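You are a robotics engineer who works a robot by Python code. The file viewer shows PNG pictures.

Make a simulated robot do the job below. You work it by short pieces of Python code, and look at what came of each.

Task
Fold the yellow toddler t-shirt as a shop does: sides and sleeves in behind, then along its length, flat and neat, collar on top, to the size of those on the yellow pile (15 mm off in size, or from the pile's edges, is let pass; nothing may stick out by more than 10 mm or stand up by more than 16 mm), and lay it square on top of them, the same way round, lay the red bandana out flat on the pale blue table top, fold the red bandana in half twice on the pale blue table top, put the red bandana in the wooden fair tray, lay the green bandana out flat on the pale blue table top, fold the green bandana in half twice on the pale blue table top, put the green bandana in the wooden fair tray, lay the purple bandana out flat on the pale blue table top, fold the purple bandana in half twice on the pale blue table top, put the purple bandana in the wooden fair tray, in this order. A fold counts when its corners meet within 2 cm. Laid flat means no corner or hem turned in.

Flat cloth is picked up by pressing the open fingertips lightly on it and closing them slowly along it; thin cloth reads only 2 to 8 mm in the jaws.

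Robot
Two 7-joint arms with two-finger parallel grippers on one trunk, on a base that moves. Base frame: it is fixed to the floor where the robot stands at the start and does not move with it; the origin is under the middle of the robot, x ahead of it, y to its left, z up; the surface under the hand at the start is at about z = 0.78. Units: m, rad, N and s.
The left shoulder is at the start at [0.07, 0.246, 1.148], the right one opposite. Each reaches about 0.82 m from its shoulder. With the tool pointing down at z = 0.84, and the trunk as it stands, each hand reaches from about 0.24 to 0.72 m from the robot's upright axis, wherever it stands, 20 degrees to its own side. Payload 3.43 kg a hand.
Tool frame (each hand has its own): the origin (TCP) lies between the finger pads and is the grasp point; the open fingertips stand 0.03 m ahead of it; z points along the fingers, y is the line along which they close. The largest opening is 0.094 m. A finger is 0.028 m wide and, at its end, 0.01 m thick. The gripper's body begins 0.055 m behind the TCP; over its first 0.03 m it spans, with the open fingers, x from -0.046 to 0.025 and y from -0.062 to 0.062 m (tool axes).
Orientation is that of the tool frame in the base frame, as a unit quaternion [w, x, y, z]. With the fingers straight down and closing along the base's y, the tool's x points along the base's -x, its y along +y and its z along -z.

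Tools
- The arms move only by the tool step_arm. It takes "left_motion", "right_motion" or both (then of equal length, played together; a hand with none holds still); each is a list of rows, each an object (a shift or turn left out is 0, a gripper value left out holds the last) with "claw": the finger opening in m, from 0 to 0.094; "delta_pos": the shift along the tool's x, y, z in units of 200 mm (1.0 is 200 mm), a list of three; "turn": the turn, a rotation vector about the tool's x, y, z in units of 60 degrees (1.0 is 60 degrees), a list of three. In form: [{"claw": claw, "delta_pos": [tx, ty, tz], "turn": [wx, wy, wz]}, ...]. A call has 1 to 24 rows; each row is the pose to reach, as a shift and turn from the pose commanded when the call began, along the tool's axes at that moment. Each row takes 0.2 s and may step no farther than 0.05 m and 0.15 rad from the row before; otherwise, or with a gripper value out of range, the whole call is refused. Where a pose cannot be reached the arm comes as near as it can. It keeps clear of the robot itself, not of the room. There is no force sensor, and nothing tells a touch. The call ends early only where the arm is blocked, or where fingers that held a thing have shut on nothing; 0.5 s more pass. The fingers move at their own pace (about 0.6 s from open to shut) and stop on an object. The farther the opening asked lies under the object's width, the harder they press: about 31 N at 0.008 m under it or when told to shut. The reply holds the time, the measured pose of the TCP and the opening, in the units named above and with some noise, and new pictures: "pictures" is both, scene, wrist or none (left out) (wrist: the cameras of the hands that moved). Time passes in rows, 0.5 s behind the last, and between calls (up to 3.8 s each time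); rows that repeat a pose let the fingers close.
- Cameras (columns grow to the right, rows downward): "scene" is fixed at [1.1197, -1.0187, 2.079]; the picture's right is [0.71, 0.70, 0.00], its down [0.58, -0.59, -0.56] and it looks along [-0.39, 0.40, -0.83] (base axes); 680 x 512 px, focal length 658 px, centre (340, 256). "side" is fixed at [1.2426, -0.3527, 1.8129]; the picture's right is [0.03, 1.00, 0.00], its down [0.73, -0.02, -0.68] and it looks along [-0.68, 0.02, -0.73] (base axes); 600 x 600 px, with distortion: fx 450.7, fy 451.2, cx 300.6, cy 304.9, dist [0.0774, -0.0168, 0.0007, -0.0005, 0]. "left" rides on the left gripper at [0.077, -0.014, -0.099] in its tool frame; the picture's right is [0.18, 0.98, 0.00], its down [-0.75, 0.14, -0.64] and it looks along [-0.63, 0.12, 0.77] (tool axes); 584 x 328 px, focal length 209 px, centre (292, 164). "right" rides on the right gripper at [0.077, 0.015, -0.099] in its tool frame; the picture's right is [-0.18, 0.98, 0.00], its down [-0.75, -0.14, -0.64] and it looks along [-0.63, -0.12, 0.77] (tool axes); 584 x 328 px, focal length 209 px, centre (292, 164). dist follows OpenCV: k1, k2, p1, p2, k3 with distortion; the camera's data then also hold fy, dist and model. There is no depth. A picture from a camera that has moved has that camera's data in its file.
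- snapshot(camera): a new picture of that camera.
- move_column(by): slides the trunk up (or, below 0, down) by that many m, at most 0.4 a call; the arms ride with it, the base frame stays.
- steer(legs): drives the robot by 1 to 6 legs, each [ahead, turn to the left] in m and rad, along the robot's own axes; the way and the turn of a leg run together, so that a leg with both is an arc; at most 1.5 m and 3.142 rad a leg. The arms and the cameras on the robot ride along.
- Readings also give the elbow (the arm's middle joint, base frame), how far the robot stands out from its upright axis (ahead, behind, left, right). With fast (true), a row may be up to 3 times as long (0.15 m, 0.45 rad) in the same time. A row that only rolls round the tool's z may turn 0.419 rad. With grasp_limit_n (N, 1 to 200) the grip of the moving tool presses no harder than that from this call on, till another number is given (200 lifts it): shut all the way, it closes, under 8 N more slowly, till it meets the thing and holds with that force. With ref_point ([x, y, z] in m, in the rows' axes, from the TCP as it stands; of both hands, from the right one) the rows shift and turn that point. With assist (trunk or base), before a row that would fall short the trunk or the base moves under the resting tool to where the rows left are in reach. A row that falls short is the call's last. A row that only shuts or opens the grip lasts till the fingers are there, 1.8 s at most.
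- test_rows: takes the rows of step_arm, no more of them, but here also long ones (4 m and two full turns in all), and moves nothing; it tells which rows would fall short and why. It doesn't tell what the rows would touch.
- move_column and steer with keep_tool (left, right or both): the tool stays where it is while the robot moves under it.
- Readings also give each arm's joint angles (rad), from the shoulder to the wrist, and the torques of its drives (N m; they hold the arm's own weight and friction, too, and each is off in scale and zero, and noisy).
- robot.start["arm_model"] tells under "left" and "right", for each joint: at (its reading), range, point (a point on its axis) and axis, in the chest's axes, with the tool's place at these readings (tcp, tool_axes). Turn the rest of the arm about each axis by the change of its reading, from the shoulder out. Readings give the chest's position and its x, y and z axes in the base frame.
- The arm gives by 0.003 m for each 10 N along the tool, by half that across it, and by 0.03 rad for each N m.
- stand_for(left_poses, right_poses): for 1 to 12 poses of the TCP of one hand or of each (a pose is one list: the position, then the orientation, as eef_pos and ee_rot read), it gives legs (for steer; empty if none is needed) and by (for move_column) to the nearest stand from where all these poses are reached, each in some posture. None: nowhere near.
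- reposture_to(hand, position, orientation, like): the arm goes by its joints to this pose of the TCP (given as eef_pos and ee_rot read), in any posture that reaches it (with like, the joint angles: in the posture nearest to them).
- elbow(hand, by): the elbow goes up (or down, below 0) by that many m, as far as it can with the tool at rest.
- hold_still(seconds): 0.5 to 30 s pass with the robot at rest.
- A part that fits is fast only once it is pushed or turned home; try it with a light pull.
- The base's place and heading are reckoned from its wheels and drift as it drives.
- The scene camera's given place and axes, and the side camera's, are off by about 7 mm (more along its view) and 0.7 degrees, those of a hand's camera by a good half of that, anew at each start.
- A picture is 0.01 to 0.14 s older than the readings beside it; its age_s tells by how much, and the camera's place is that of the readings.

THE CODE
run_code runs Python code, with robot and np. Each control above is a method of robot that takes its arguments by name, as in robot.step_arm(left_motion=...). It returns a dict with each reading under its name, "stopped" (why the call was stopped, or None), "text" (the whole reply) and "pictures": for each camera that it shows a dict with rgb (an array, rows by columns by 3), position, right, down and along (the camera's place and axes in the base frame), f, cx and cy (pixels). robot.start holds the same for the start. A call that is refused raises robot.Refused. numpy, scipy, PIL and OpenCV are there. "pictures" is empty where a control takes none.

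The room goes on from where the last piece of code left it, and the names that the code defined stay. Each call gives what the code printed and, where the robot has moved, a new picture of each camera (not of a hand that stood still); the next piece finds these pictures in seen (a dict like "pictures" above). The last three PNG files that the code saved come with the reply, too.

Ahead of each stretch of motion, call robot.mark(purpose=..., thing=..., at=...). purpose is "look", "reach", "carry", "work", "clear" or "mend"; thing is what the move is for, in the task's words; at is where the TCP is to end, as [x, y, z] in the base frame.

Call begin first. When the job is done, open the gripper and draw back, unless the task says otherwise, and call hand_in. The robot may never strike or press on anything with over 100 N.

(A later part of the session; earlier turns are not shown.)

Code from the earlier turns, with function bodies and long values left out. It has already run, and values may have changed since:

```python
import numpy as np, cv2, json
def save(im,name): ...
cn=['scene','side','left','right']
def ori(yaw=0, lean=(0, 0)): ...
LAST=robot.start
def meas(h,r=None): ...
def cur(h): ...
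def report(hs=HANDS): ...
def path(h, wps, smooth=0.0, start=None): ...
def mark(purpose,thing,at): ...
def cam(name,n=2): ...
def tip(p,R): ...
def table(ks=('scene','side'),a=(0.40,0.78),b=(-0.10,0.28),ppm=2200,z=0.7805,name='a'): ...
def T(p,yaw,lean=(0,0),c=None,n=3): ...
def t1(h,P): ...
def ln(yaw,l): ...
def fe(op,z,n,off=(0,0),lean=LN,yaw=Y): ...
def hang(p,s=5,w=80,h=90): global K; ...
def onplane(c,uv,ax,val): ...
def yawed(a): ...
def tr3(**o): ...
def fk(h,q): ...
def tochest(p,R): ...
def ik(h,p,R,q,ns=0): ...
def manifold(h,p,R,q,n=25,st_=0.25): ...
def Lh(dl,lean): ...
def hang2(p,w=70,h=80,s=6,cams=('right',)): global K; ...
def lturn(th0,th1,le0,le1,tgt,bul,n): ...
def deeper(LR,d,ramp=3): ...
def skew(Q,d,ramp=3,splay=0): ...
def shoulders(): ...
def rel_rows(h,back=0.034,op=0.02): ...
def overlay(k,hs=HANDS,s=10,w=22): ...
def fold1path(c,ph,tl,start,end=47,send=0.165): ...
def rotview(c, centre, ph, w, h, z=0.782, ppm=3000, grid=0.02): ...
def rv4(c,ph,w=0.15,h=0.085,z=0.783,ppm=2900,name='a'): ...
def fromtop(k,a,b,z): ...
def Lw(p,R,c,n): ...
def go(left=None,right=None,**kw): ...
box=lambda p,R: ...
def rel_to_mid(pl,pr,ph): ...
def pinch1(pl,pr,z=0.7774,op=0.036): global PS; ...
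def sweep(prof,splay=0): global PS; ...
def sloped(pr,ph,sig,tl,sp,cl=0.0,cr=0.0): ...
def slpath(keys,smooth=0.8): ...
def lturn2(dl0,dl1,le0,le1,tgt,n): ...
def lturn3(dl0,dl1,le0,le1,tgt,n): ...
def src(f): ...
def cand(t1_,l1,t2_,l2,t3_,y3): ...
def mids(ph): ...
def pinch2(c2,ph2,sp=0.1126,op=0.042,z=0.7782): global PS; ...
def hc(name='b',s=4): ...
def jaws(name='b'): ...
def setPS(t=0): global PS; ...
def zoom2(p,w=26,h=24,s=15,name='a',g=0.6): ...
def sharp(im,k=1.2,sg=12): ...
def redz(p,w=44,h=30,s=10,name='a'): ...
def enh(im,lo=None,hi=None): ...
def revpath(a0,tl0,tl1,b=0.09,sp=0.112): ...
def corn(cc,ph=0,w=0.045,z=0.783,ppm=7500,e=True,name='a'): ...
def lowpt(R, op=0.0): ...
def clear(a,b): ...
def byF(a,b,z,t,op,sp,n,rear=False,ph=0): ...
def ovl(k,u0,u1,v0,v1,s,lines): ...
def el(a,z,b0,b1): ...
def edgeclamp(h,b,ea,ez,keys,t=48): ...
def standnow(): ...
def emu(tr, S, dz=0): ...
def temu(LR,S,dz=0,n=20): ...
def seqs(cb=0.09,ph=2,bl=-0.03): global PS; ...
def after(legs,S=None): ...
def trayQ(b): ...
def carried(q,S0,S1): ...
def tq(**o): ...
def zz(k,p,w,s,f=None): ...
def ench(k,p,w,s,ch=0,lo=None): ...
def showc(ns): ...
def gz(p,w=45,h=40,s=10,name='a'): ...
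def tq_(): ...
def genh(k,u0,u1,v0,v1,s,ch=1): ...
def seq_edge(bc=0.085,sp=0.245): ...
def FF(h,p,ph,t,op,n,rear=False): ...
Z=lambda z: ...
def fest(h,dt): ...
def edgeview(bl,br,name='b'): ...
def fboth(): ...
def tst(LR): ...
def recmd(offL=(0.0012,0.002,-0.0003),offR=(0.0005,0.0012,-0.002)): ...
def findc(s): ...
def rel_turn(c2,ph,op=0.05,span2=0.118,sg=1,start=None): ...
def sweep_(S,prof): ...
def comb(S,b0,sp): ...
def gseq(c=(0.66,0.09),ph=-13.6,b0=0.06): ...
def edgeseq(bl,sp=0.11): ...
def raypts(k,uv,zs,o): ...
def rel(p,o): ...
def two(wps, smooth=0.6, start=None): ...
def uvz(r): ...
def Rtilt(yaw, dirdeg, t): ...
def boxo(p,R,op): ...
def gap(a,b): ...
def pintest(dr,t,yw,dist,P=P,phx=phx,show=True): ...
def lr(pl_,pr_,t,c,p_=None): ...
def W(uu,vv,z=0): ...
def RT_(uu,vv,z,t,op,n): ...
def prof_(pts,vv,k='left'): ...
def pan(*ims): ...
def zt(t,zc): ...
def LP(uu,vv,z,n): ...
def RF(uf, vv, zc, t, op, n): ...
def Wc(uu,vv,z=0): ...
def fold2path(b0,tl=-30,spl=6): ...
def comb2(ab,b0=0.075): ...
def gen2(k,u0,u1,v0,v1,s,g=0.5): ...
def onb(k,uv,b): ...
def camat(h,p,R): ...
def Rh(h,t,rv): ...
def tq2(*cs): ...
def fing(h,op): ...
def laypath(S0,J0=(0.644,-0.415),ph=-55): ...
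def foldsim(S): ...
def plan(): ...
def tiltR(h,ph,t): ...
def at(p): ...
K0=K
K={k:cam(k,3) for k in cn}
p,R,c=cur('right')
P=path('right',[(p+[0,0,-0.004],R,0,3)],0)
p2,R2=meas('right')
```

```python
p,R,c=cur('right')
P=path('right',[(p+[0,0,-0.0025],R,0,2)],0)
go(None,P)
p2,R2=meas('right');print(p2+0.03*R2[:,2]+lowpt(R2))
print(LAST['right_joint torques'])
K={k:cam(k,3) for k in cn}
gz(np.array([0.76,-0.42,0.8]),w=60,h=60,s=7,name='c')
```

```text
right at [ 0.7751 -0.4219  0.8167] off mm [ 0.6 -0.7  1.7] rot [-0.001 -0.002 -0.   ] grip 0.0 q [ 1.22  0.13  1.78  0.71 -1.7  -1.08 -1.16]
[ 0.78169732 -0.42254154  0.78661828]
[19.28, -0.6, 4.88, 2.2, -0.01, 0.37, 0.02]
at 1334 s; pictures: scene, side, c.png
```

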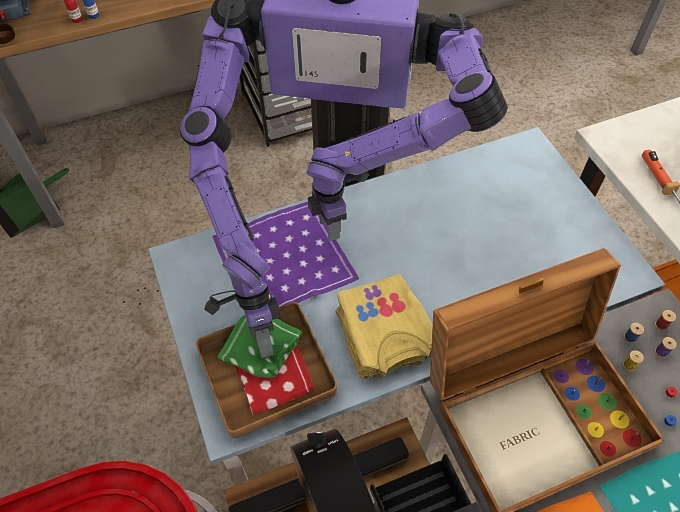

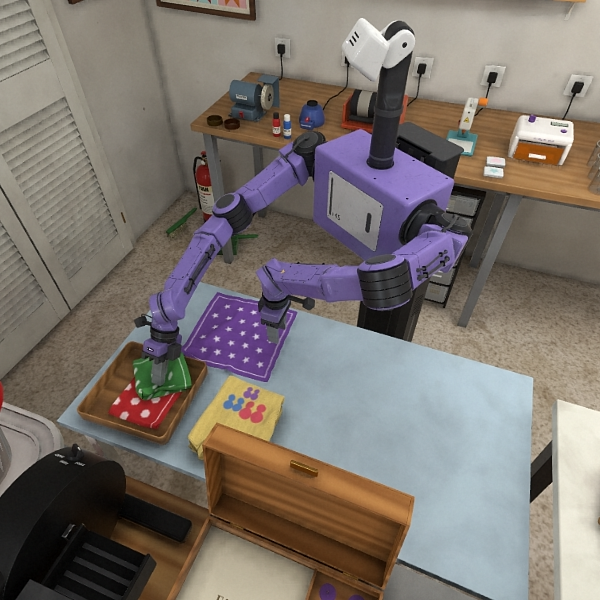

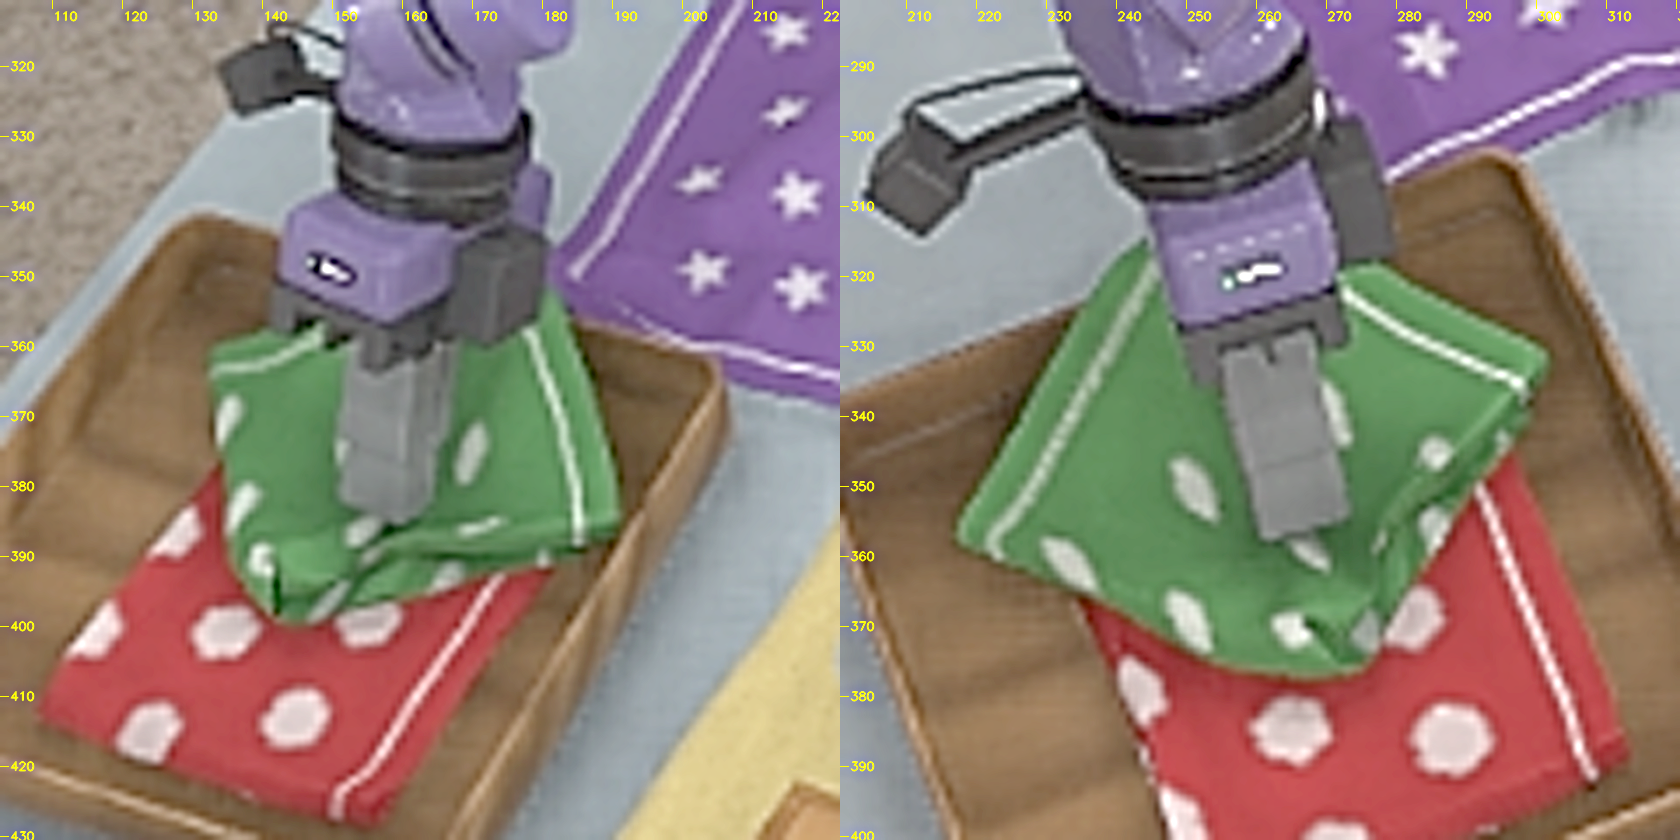

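```python
K0=K
p,R,c=cur('right')
P=path('right',[(p+[-0.012,0,0],R,0,5)],0)
go(None,P)
K={k:cam(k,3) for k in cn}
save(np.vstack([cv2.resize(x['right']['rgb'],None,fx=2,fy=2,interpolation=cv2.INTER_CUBIC) for x in(K0,K)]),'b')
gz(np.array([0.76,-0.42,0.8]),w=60,h=60,s=7,name='c')
```

```text
right at [ 0.7635 -0.4209  0.8164] off mm [1.1 0.3 1.4] rot [ 0.001 -0.006 -0.   ] grip 0.0 q [ 1.21  0.21  1.76  0.84 -1.71 -1.08 -1.09]
at 1335 s; pictures: scene, right, side, b.png, c.png
```

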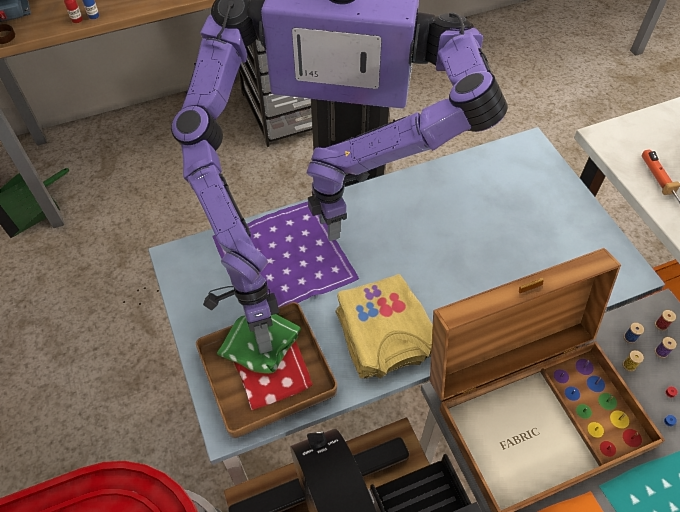

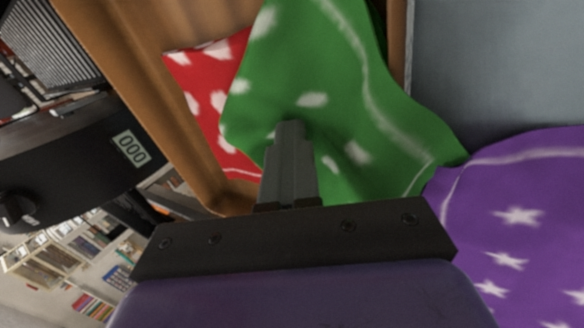

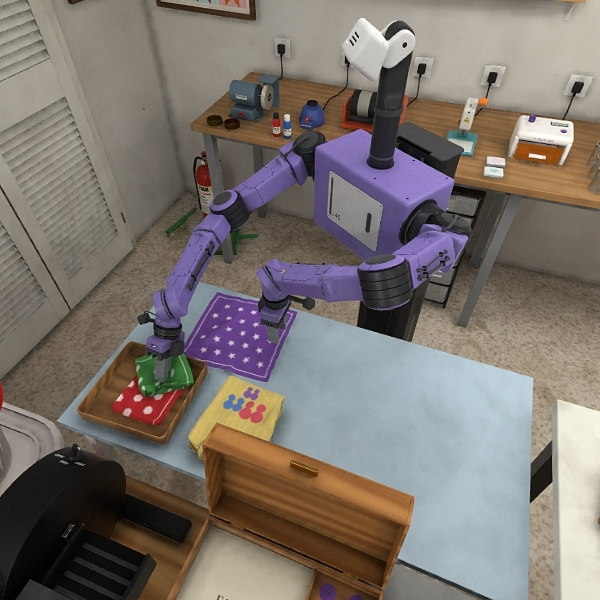

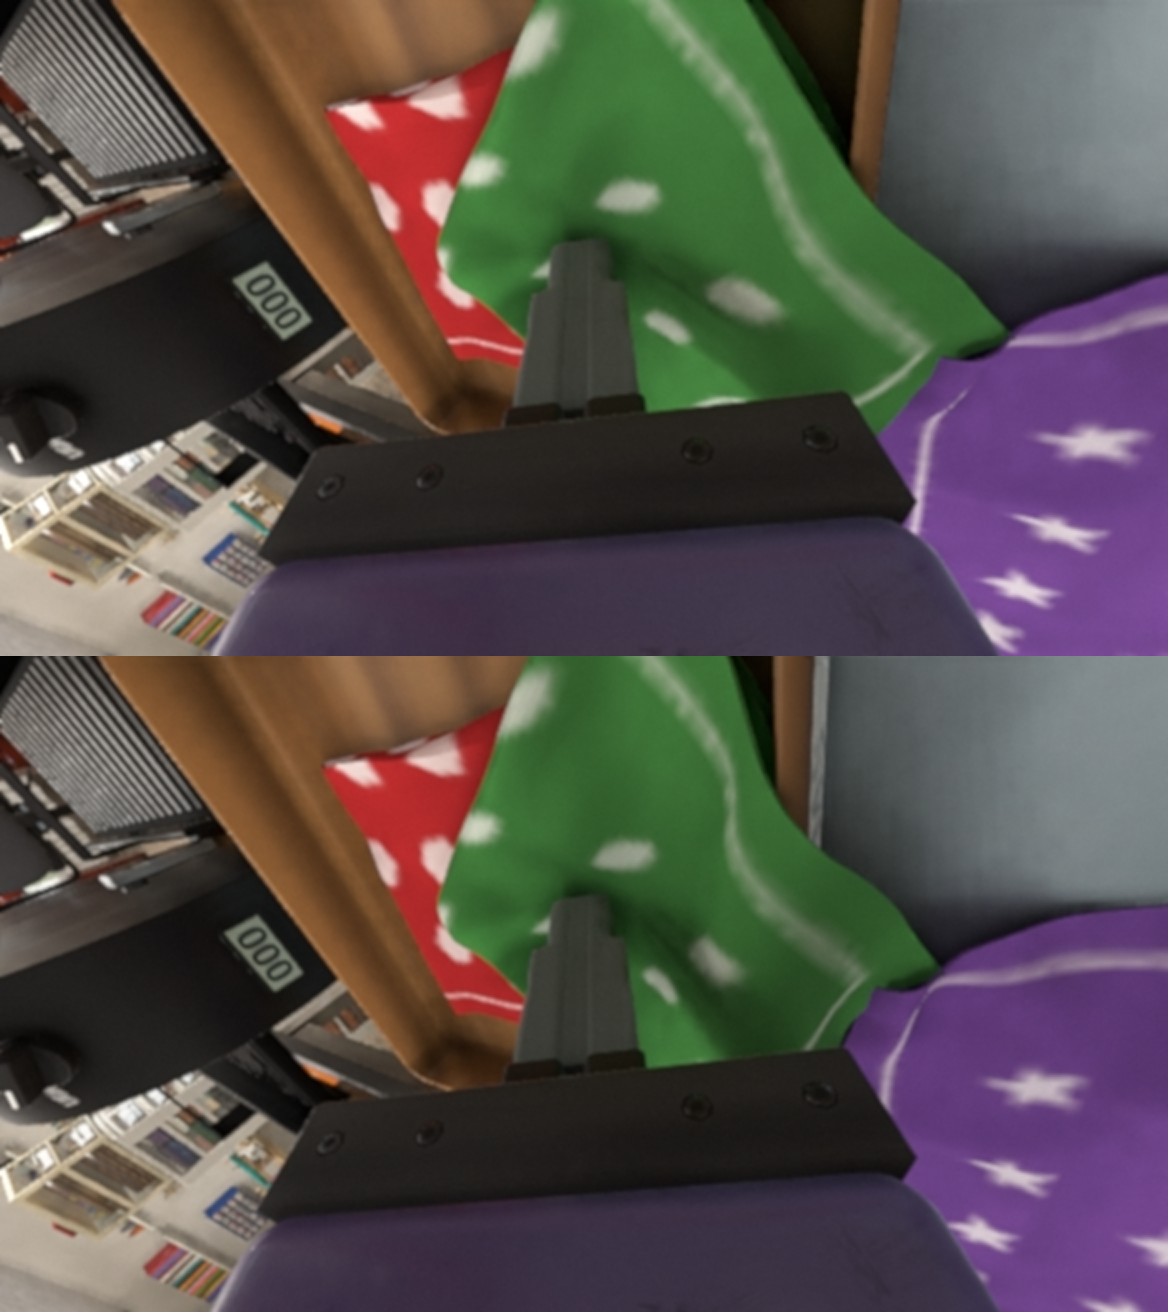

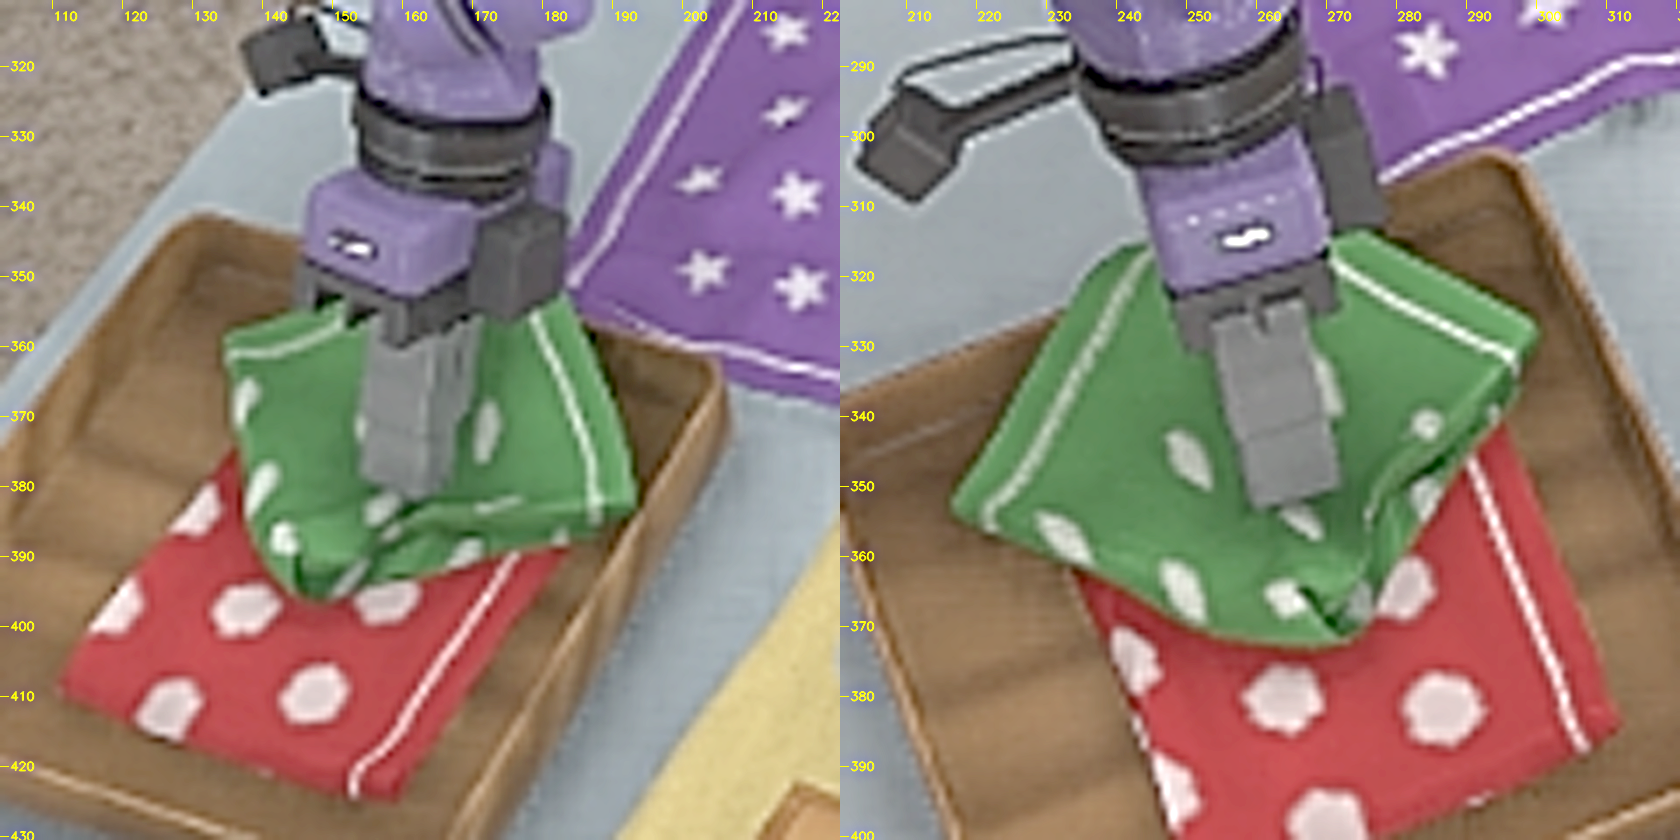

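```python
K0=K
p,R,c=cur('right')
Rj=tiltR('right',0,27);lo=lowpt(Rj)
P=path('right',[(p+[-0.007,0,0],R,0,3),(p+[-0.007,0,0.012],R,0,2),(p+[-0.012,0,0.062],R,0,3),Lw(at((0.674,-0.427,0.845)),Rj,0,5)],0.5)
print(t1('right',P),[gap(cur('left'),x) for x in P[::3]])
go(None,P)
K={k:cam(k,3) for k in cn}
save(np.vstack([cv2.resize(x['right']['rgb'],None,fx=2,fy=2,interpolation=cv2.INTER_CUBIC) for x in(K,)]),'b')
gz(np.array([0.72,-0.42,0.8]),w=60,h=60,s=7,name='c')
```

```text
every row is in reach [0.147, 0.144, 0.142, 0.144, 0.152]
right at [ 0.6682 -0.4267  0.8749] off mm [ 0.2  0.3 -0.3] rot [-0.001 -0.007 -0.004] grip 0.0 q [ 1.23  0.64  1.77  1.49 -1.64 -1.28 -0.88]
at 1338 s; pictures: scene, right, side, b.png, c.png
```

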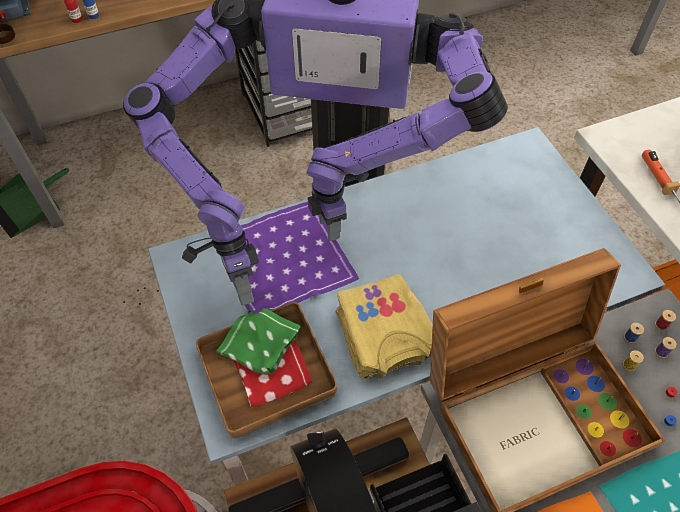

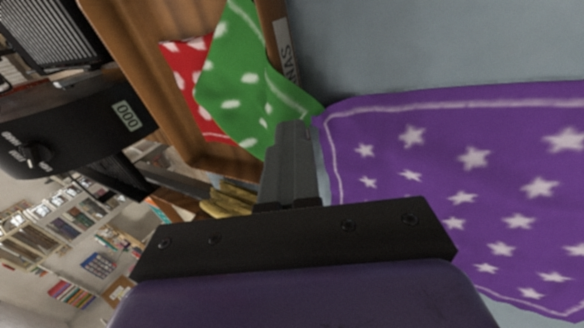

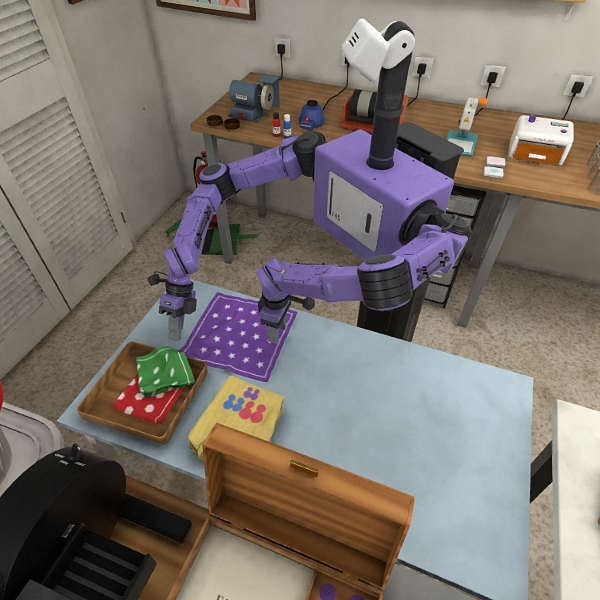

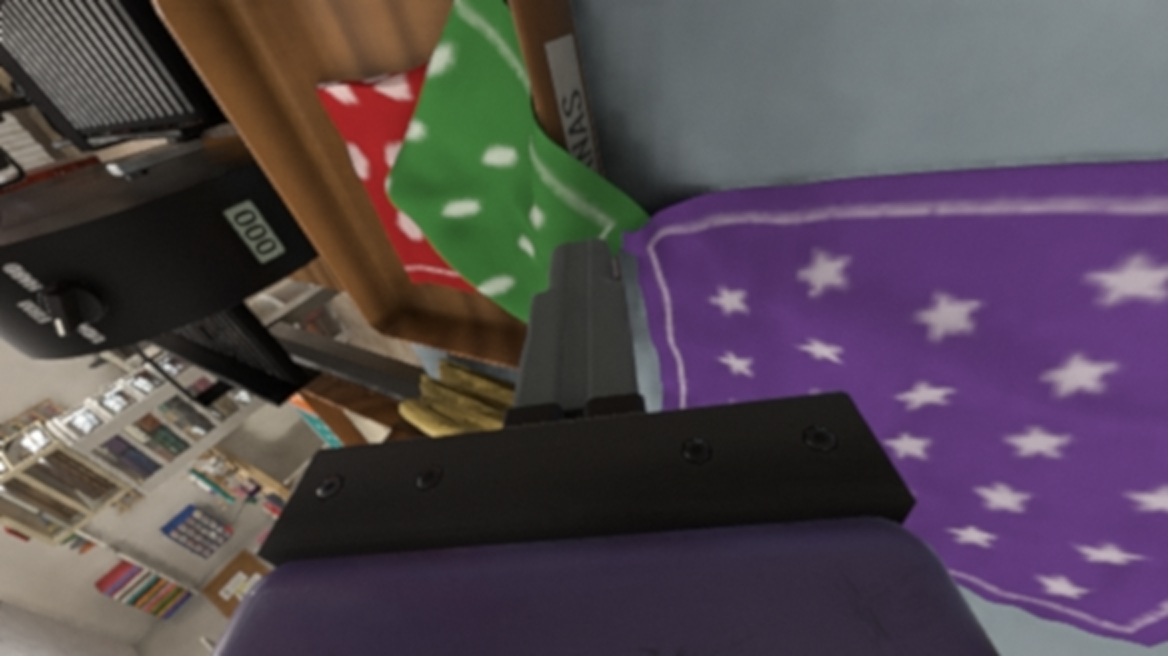

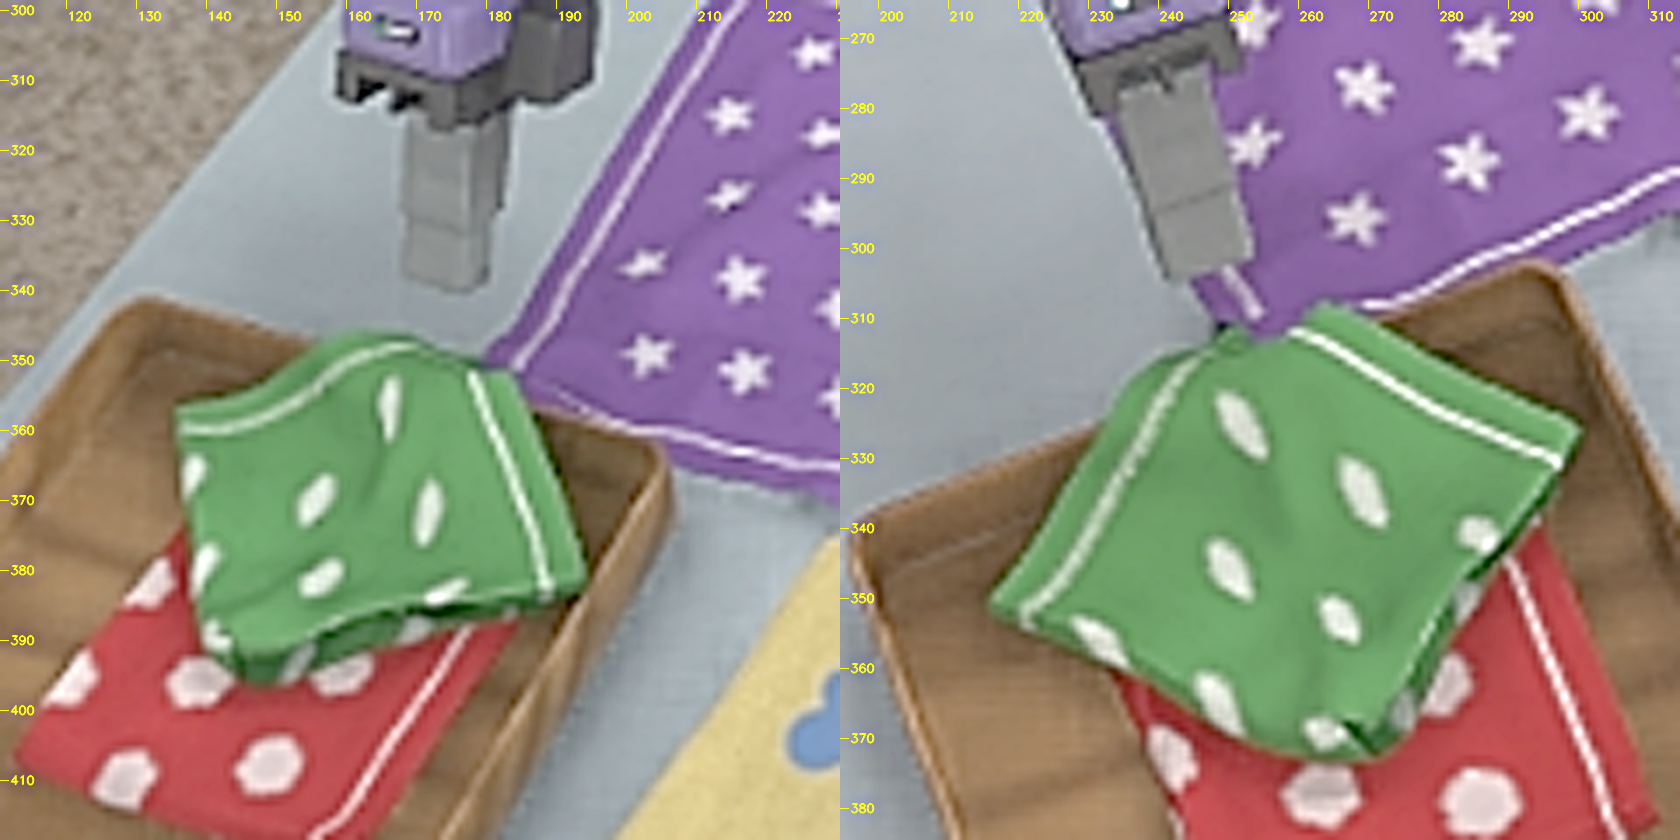

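```python
print(tq(right=(311.5,119),scene=(255,313.2)),tq(right=(325,108),scene=(249.5,310.8)))
Rj=tiltR('right',0,27);lo=lowpt(Rj)
P=path('right',[Lw(at((0.676,-0.427,0.82)),Rj,0,2),Lw(at((0.683,-0.425,0.7835)),Rj,0,5),Lw(at((0.683,-0.425,0.7835)),Rj,0,2)],0.5)
mark('work','purple bandana (press its raised corner flat)',P[-1][0])
go(None,P)
K={k:cam(k,3) for k in cn}
save(np.vstack([cv2.resize(x['right']['rgb'],None,fx=2,fy=2,interpolation=cv2.INTER_CUBIC) for x in(K,)]),'b')
gz(np.array([0.72,-0.42,0.8]),w=60,h=60,s=7,name='c')
```

```text
(array([ 0.6886, -0.4119,  0.7991]), [0.5, 0.5]) (array([ 0.6759, -0.4214,  0.7951]), [0.7, 0.7])
right at [ 0.6772 -0.4252  0.8141] off mm [ 0.2 -0.2  0.4] rot [-0.002 -0.004 -0.005] grip 0.0 q [ 1.16  0.56  1.73  1.36 -1.73 -1.14 -0.96]
at 1340 s; pictures: scene, right, side, b.png, c.png
```

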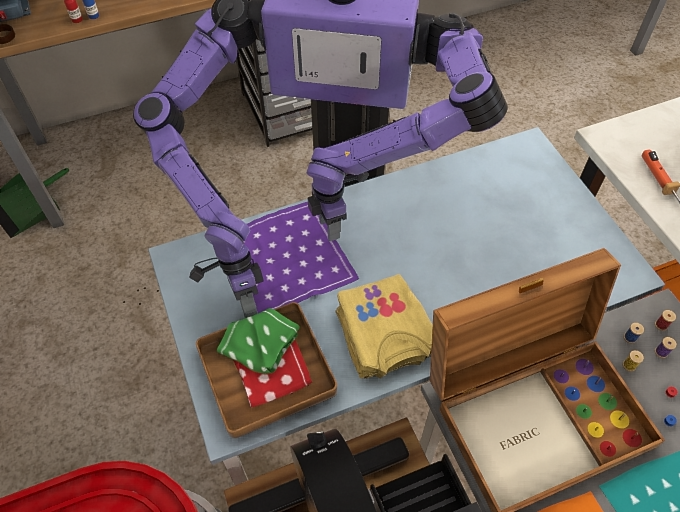

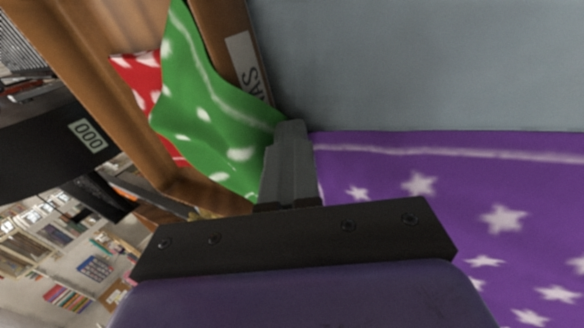

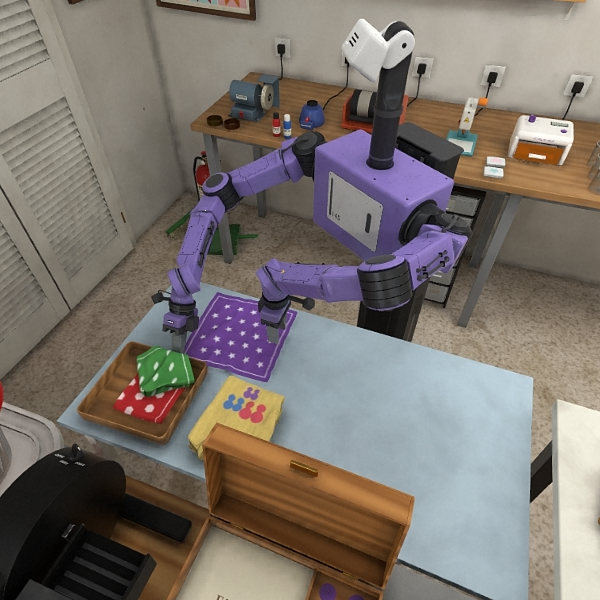

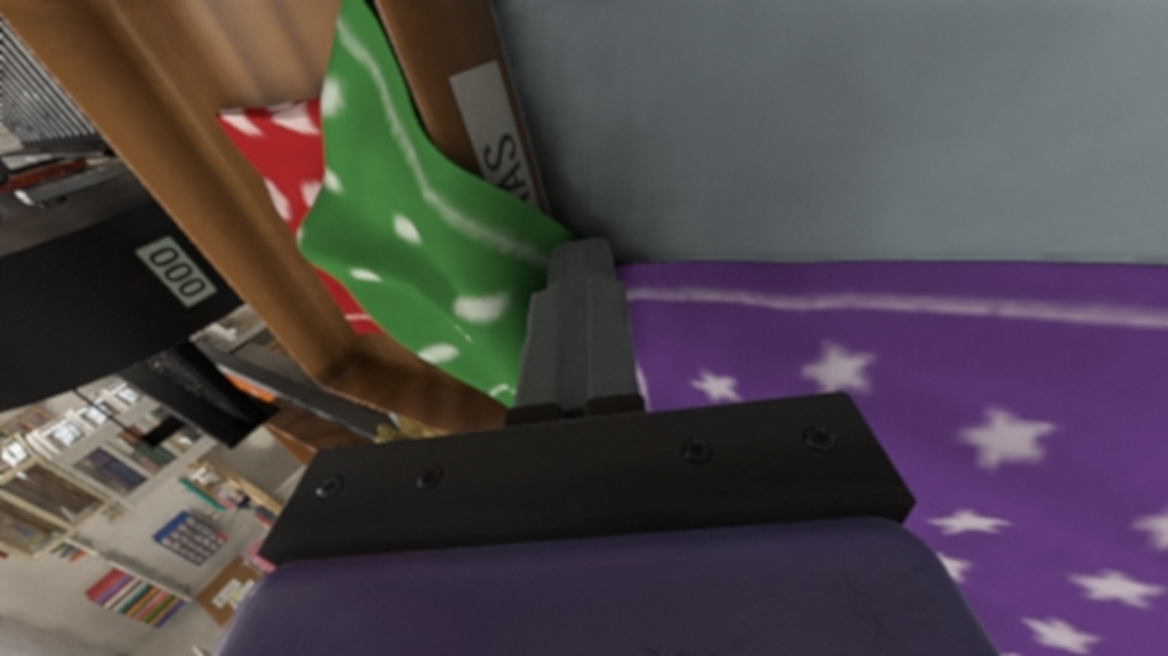

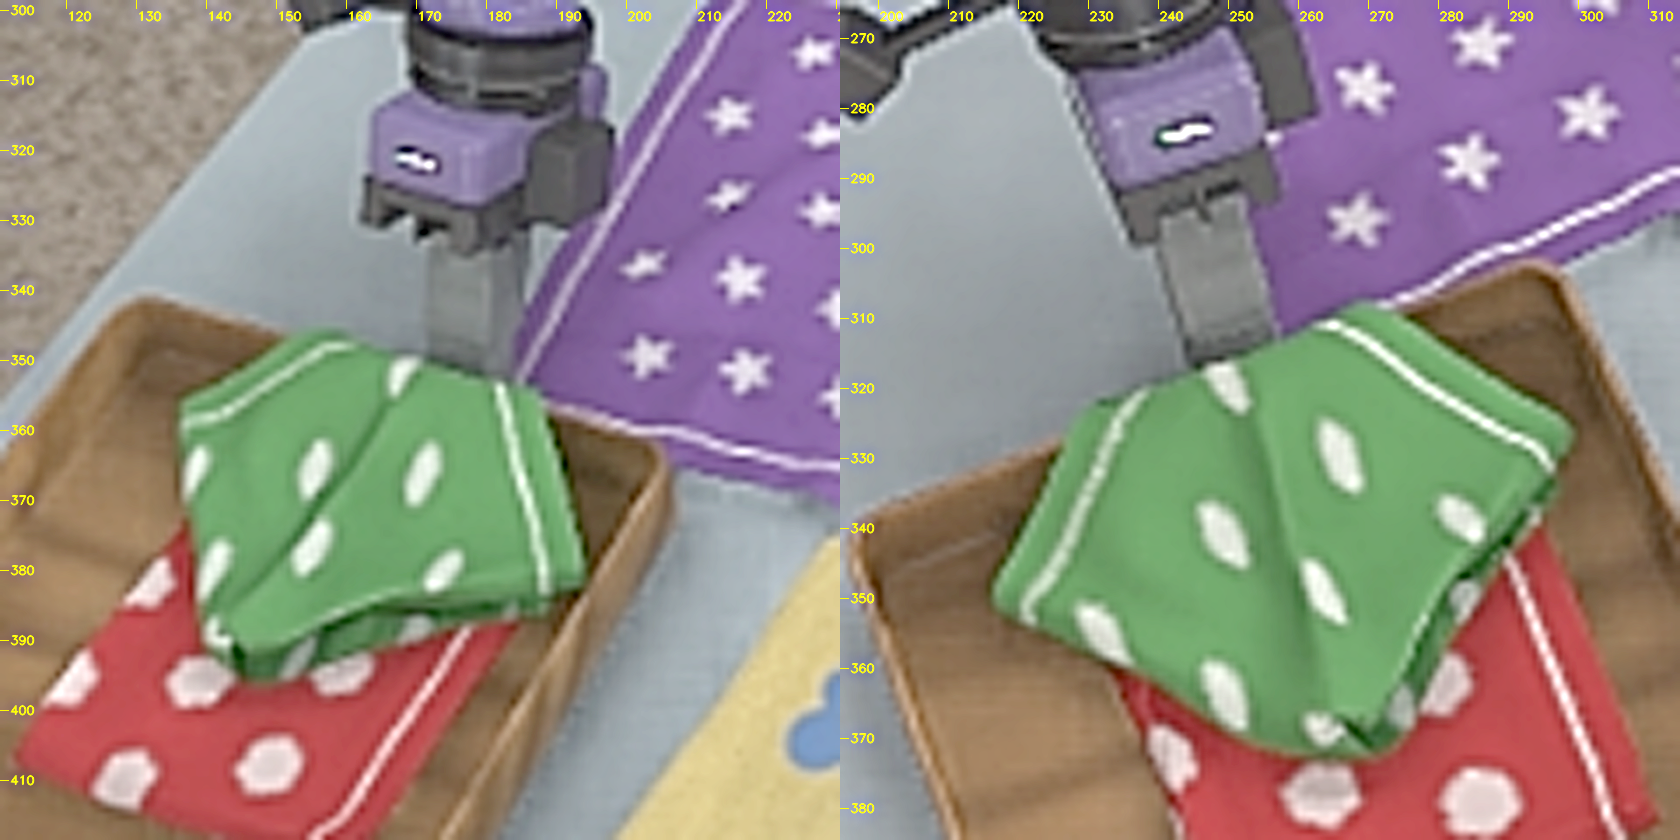

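```python
p,R,c=cur('right')
mark('reach','purple bandana',tip(np.array([0.559,-0.412,0.825]),ori(92.5)))
P=path('right',[(p+[-0.004,0,0.012],R,0,2),(p+[-0.03,0,0.05],R,0.01,2),T((0.559,-0.412,0.828),92.5,(0,0),0.048,6)],0.6)
print(t1('right',P),[gap(cur('left'),x) for x in P[::3]])
go(None,P)
K={k:cam(k,4) for k in cn}
save(np.vstack([cv2.resize(K[k]['rgb'],None,fx=2,fy=2,interpolation=cv2.INTER_CUBIC) for k in('left','right')]),'b')
gz(np.array([0.70,-0.42,0.8]),w=45,h=40,s=10,name='c')
```

```text
every row is in reach [0.15, 0.15, 0.143, 0.134]
right at [ 0.5594 -0.4121  0.8583] off mm [ 0.4 -0.1  0.3] rot [ 0.005 -0.003 -0.003] grip 0.0481 q [ 1.33  0.71  1.63  1.62 -1.2  -1.78 -0.69]
at 1343 s; pictures: scene, right, side, b.png, c.png
```

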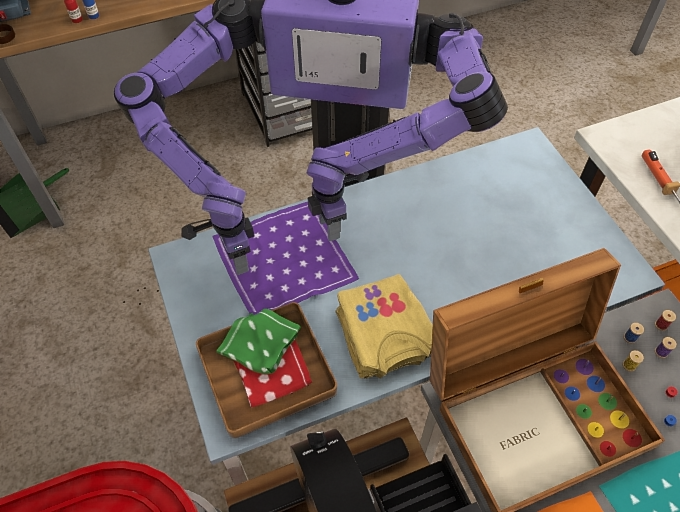

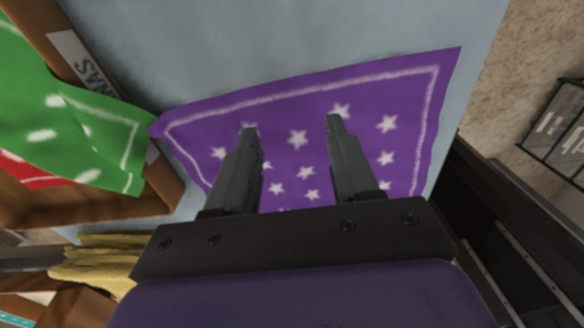

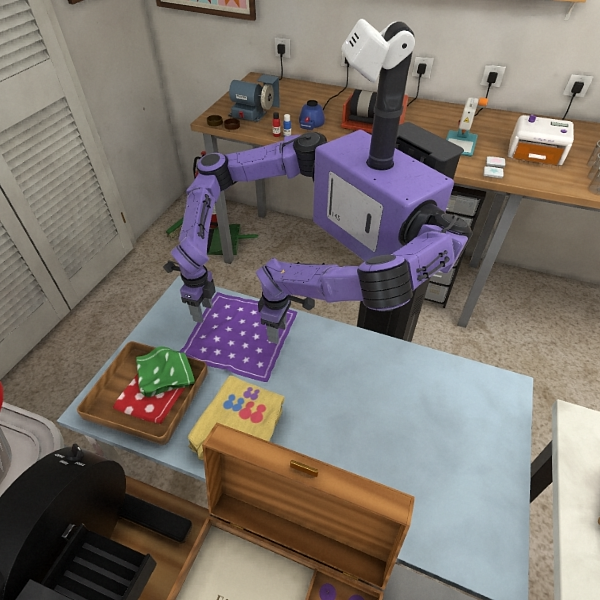

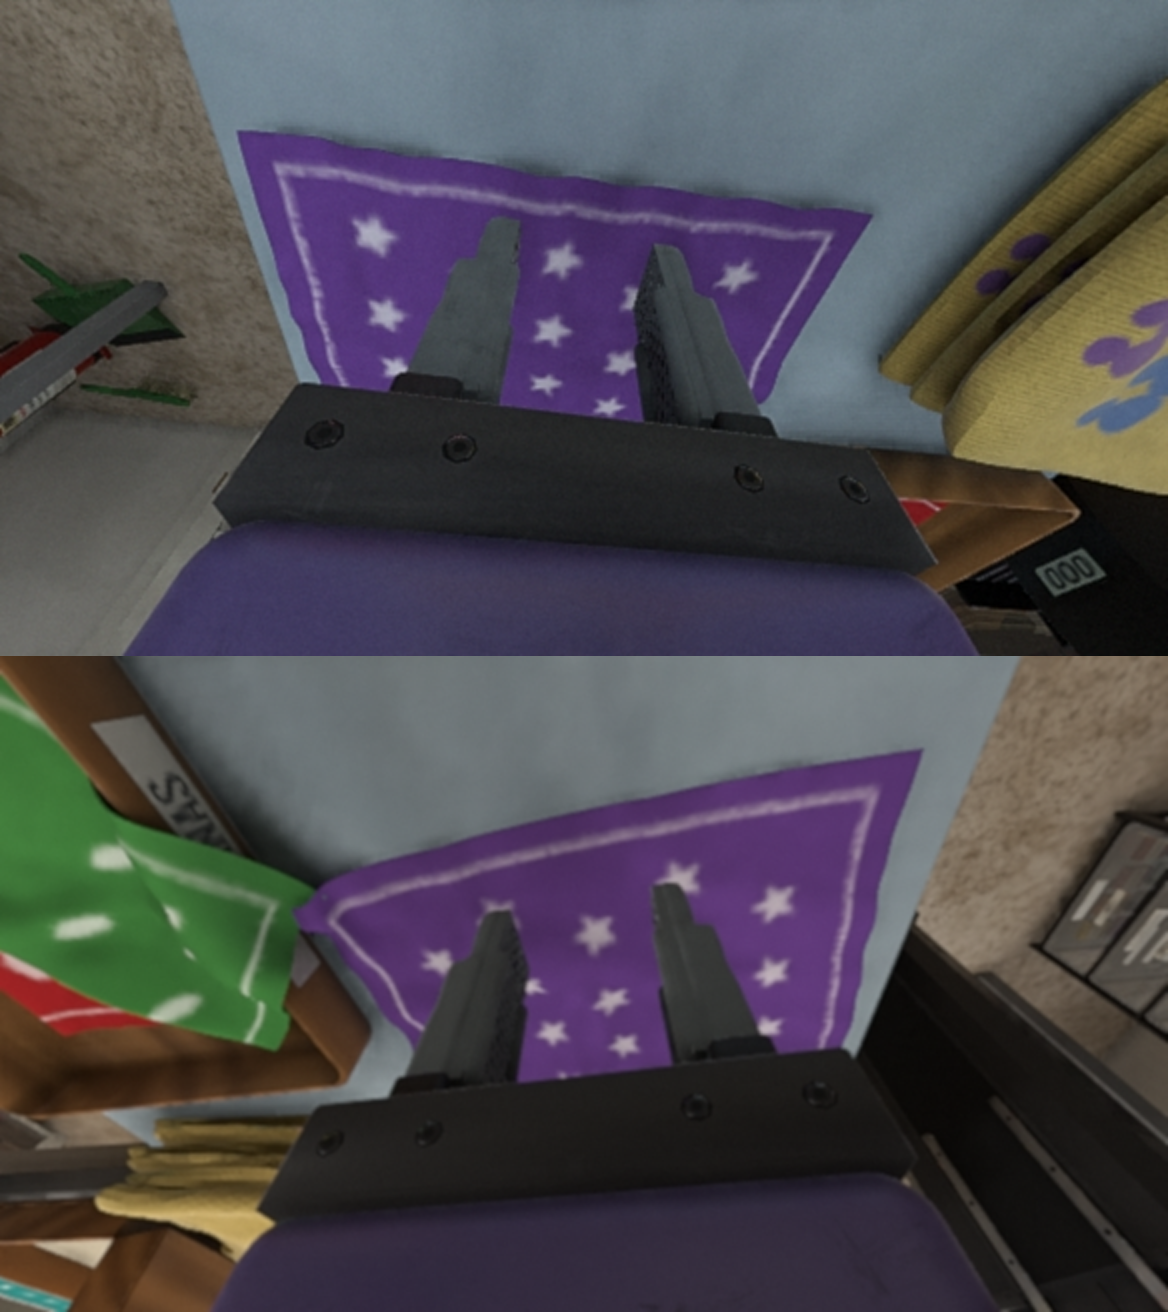

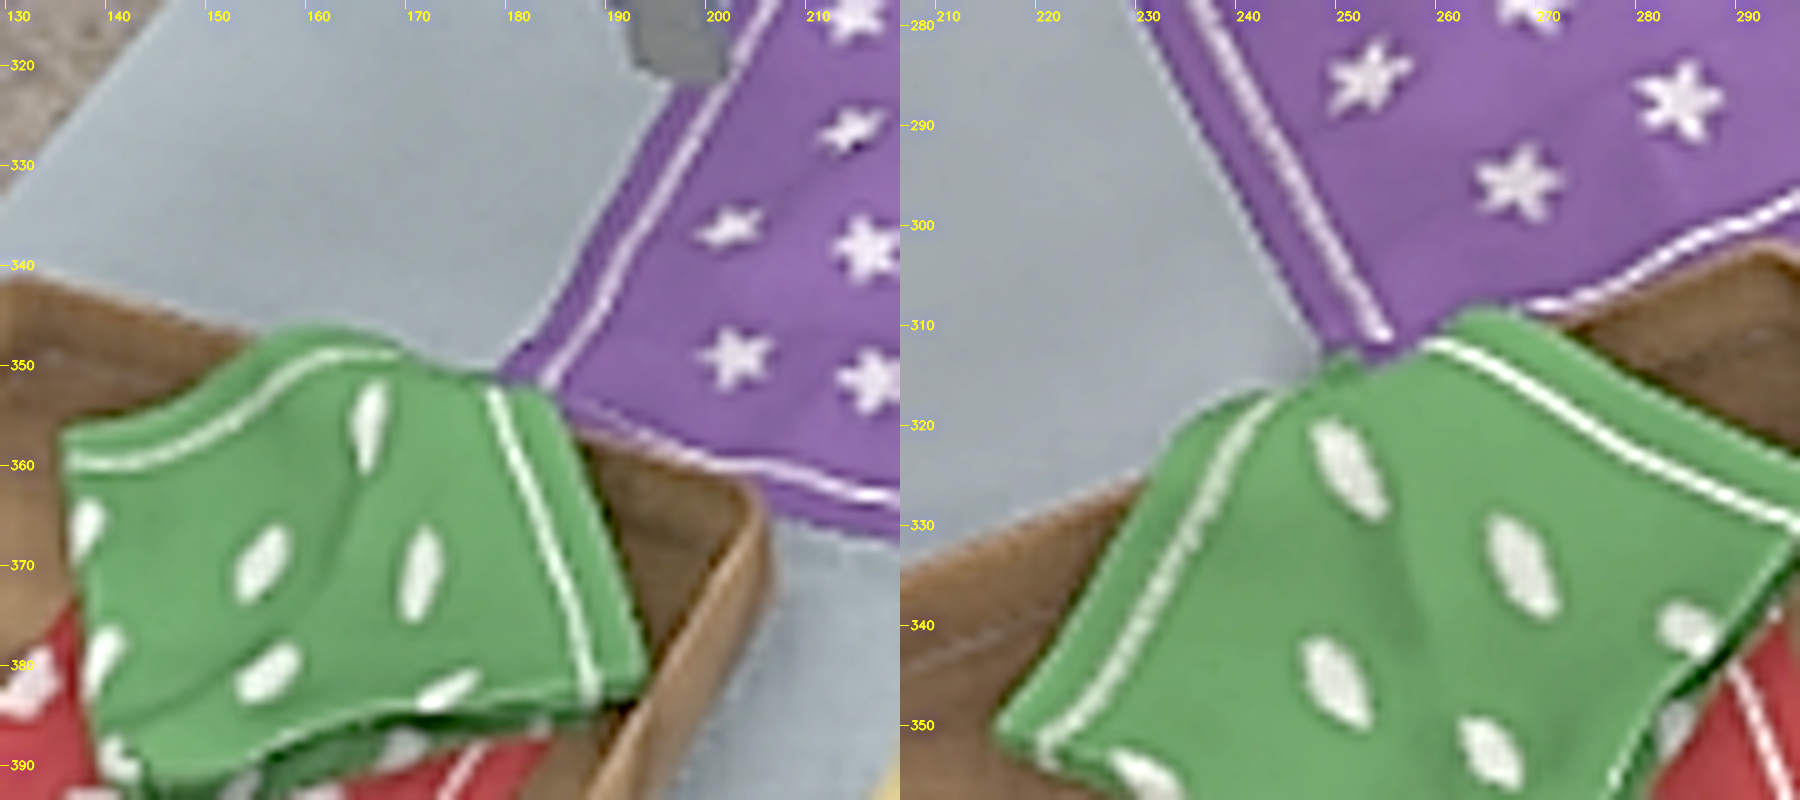

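```python
save(pan(genh('right',125,205,95,165,12,0),genh('scene',235,275,295,330,20,0)),'a')
table(ks=('right','left'),a=(0.40,0.72),b=(-0.46,-0.13),ppm=2400,name='b')
table(ks=('scene','side'),a=(0.40,0.72),b=(-0.46,-0.13),ppm=2400,name='c')
```

```text
at 1343 s; pictures: a.png, b.png, c.png
```

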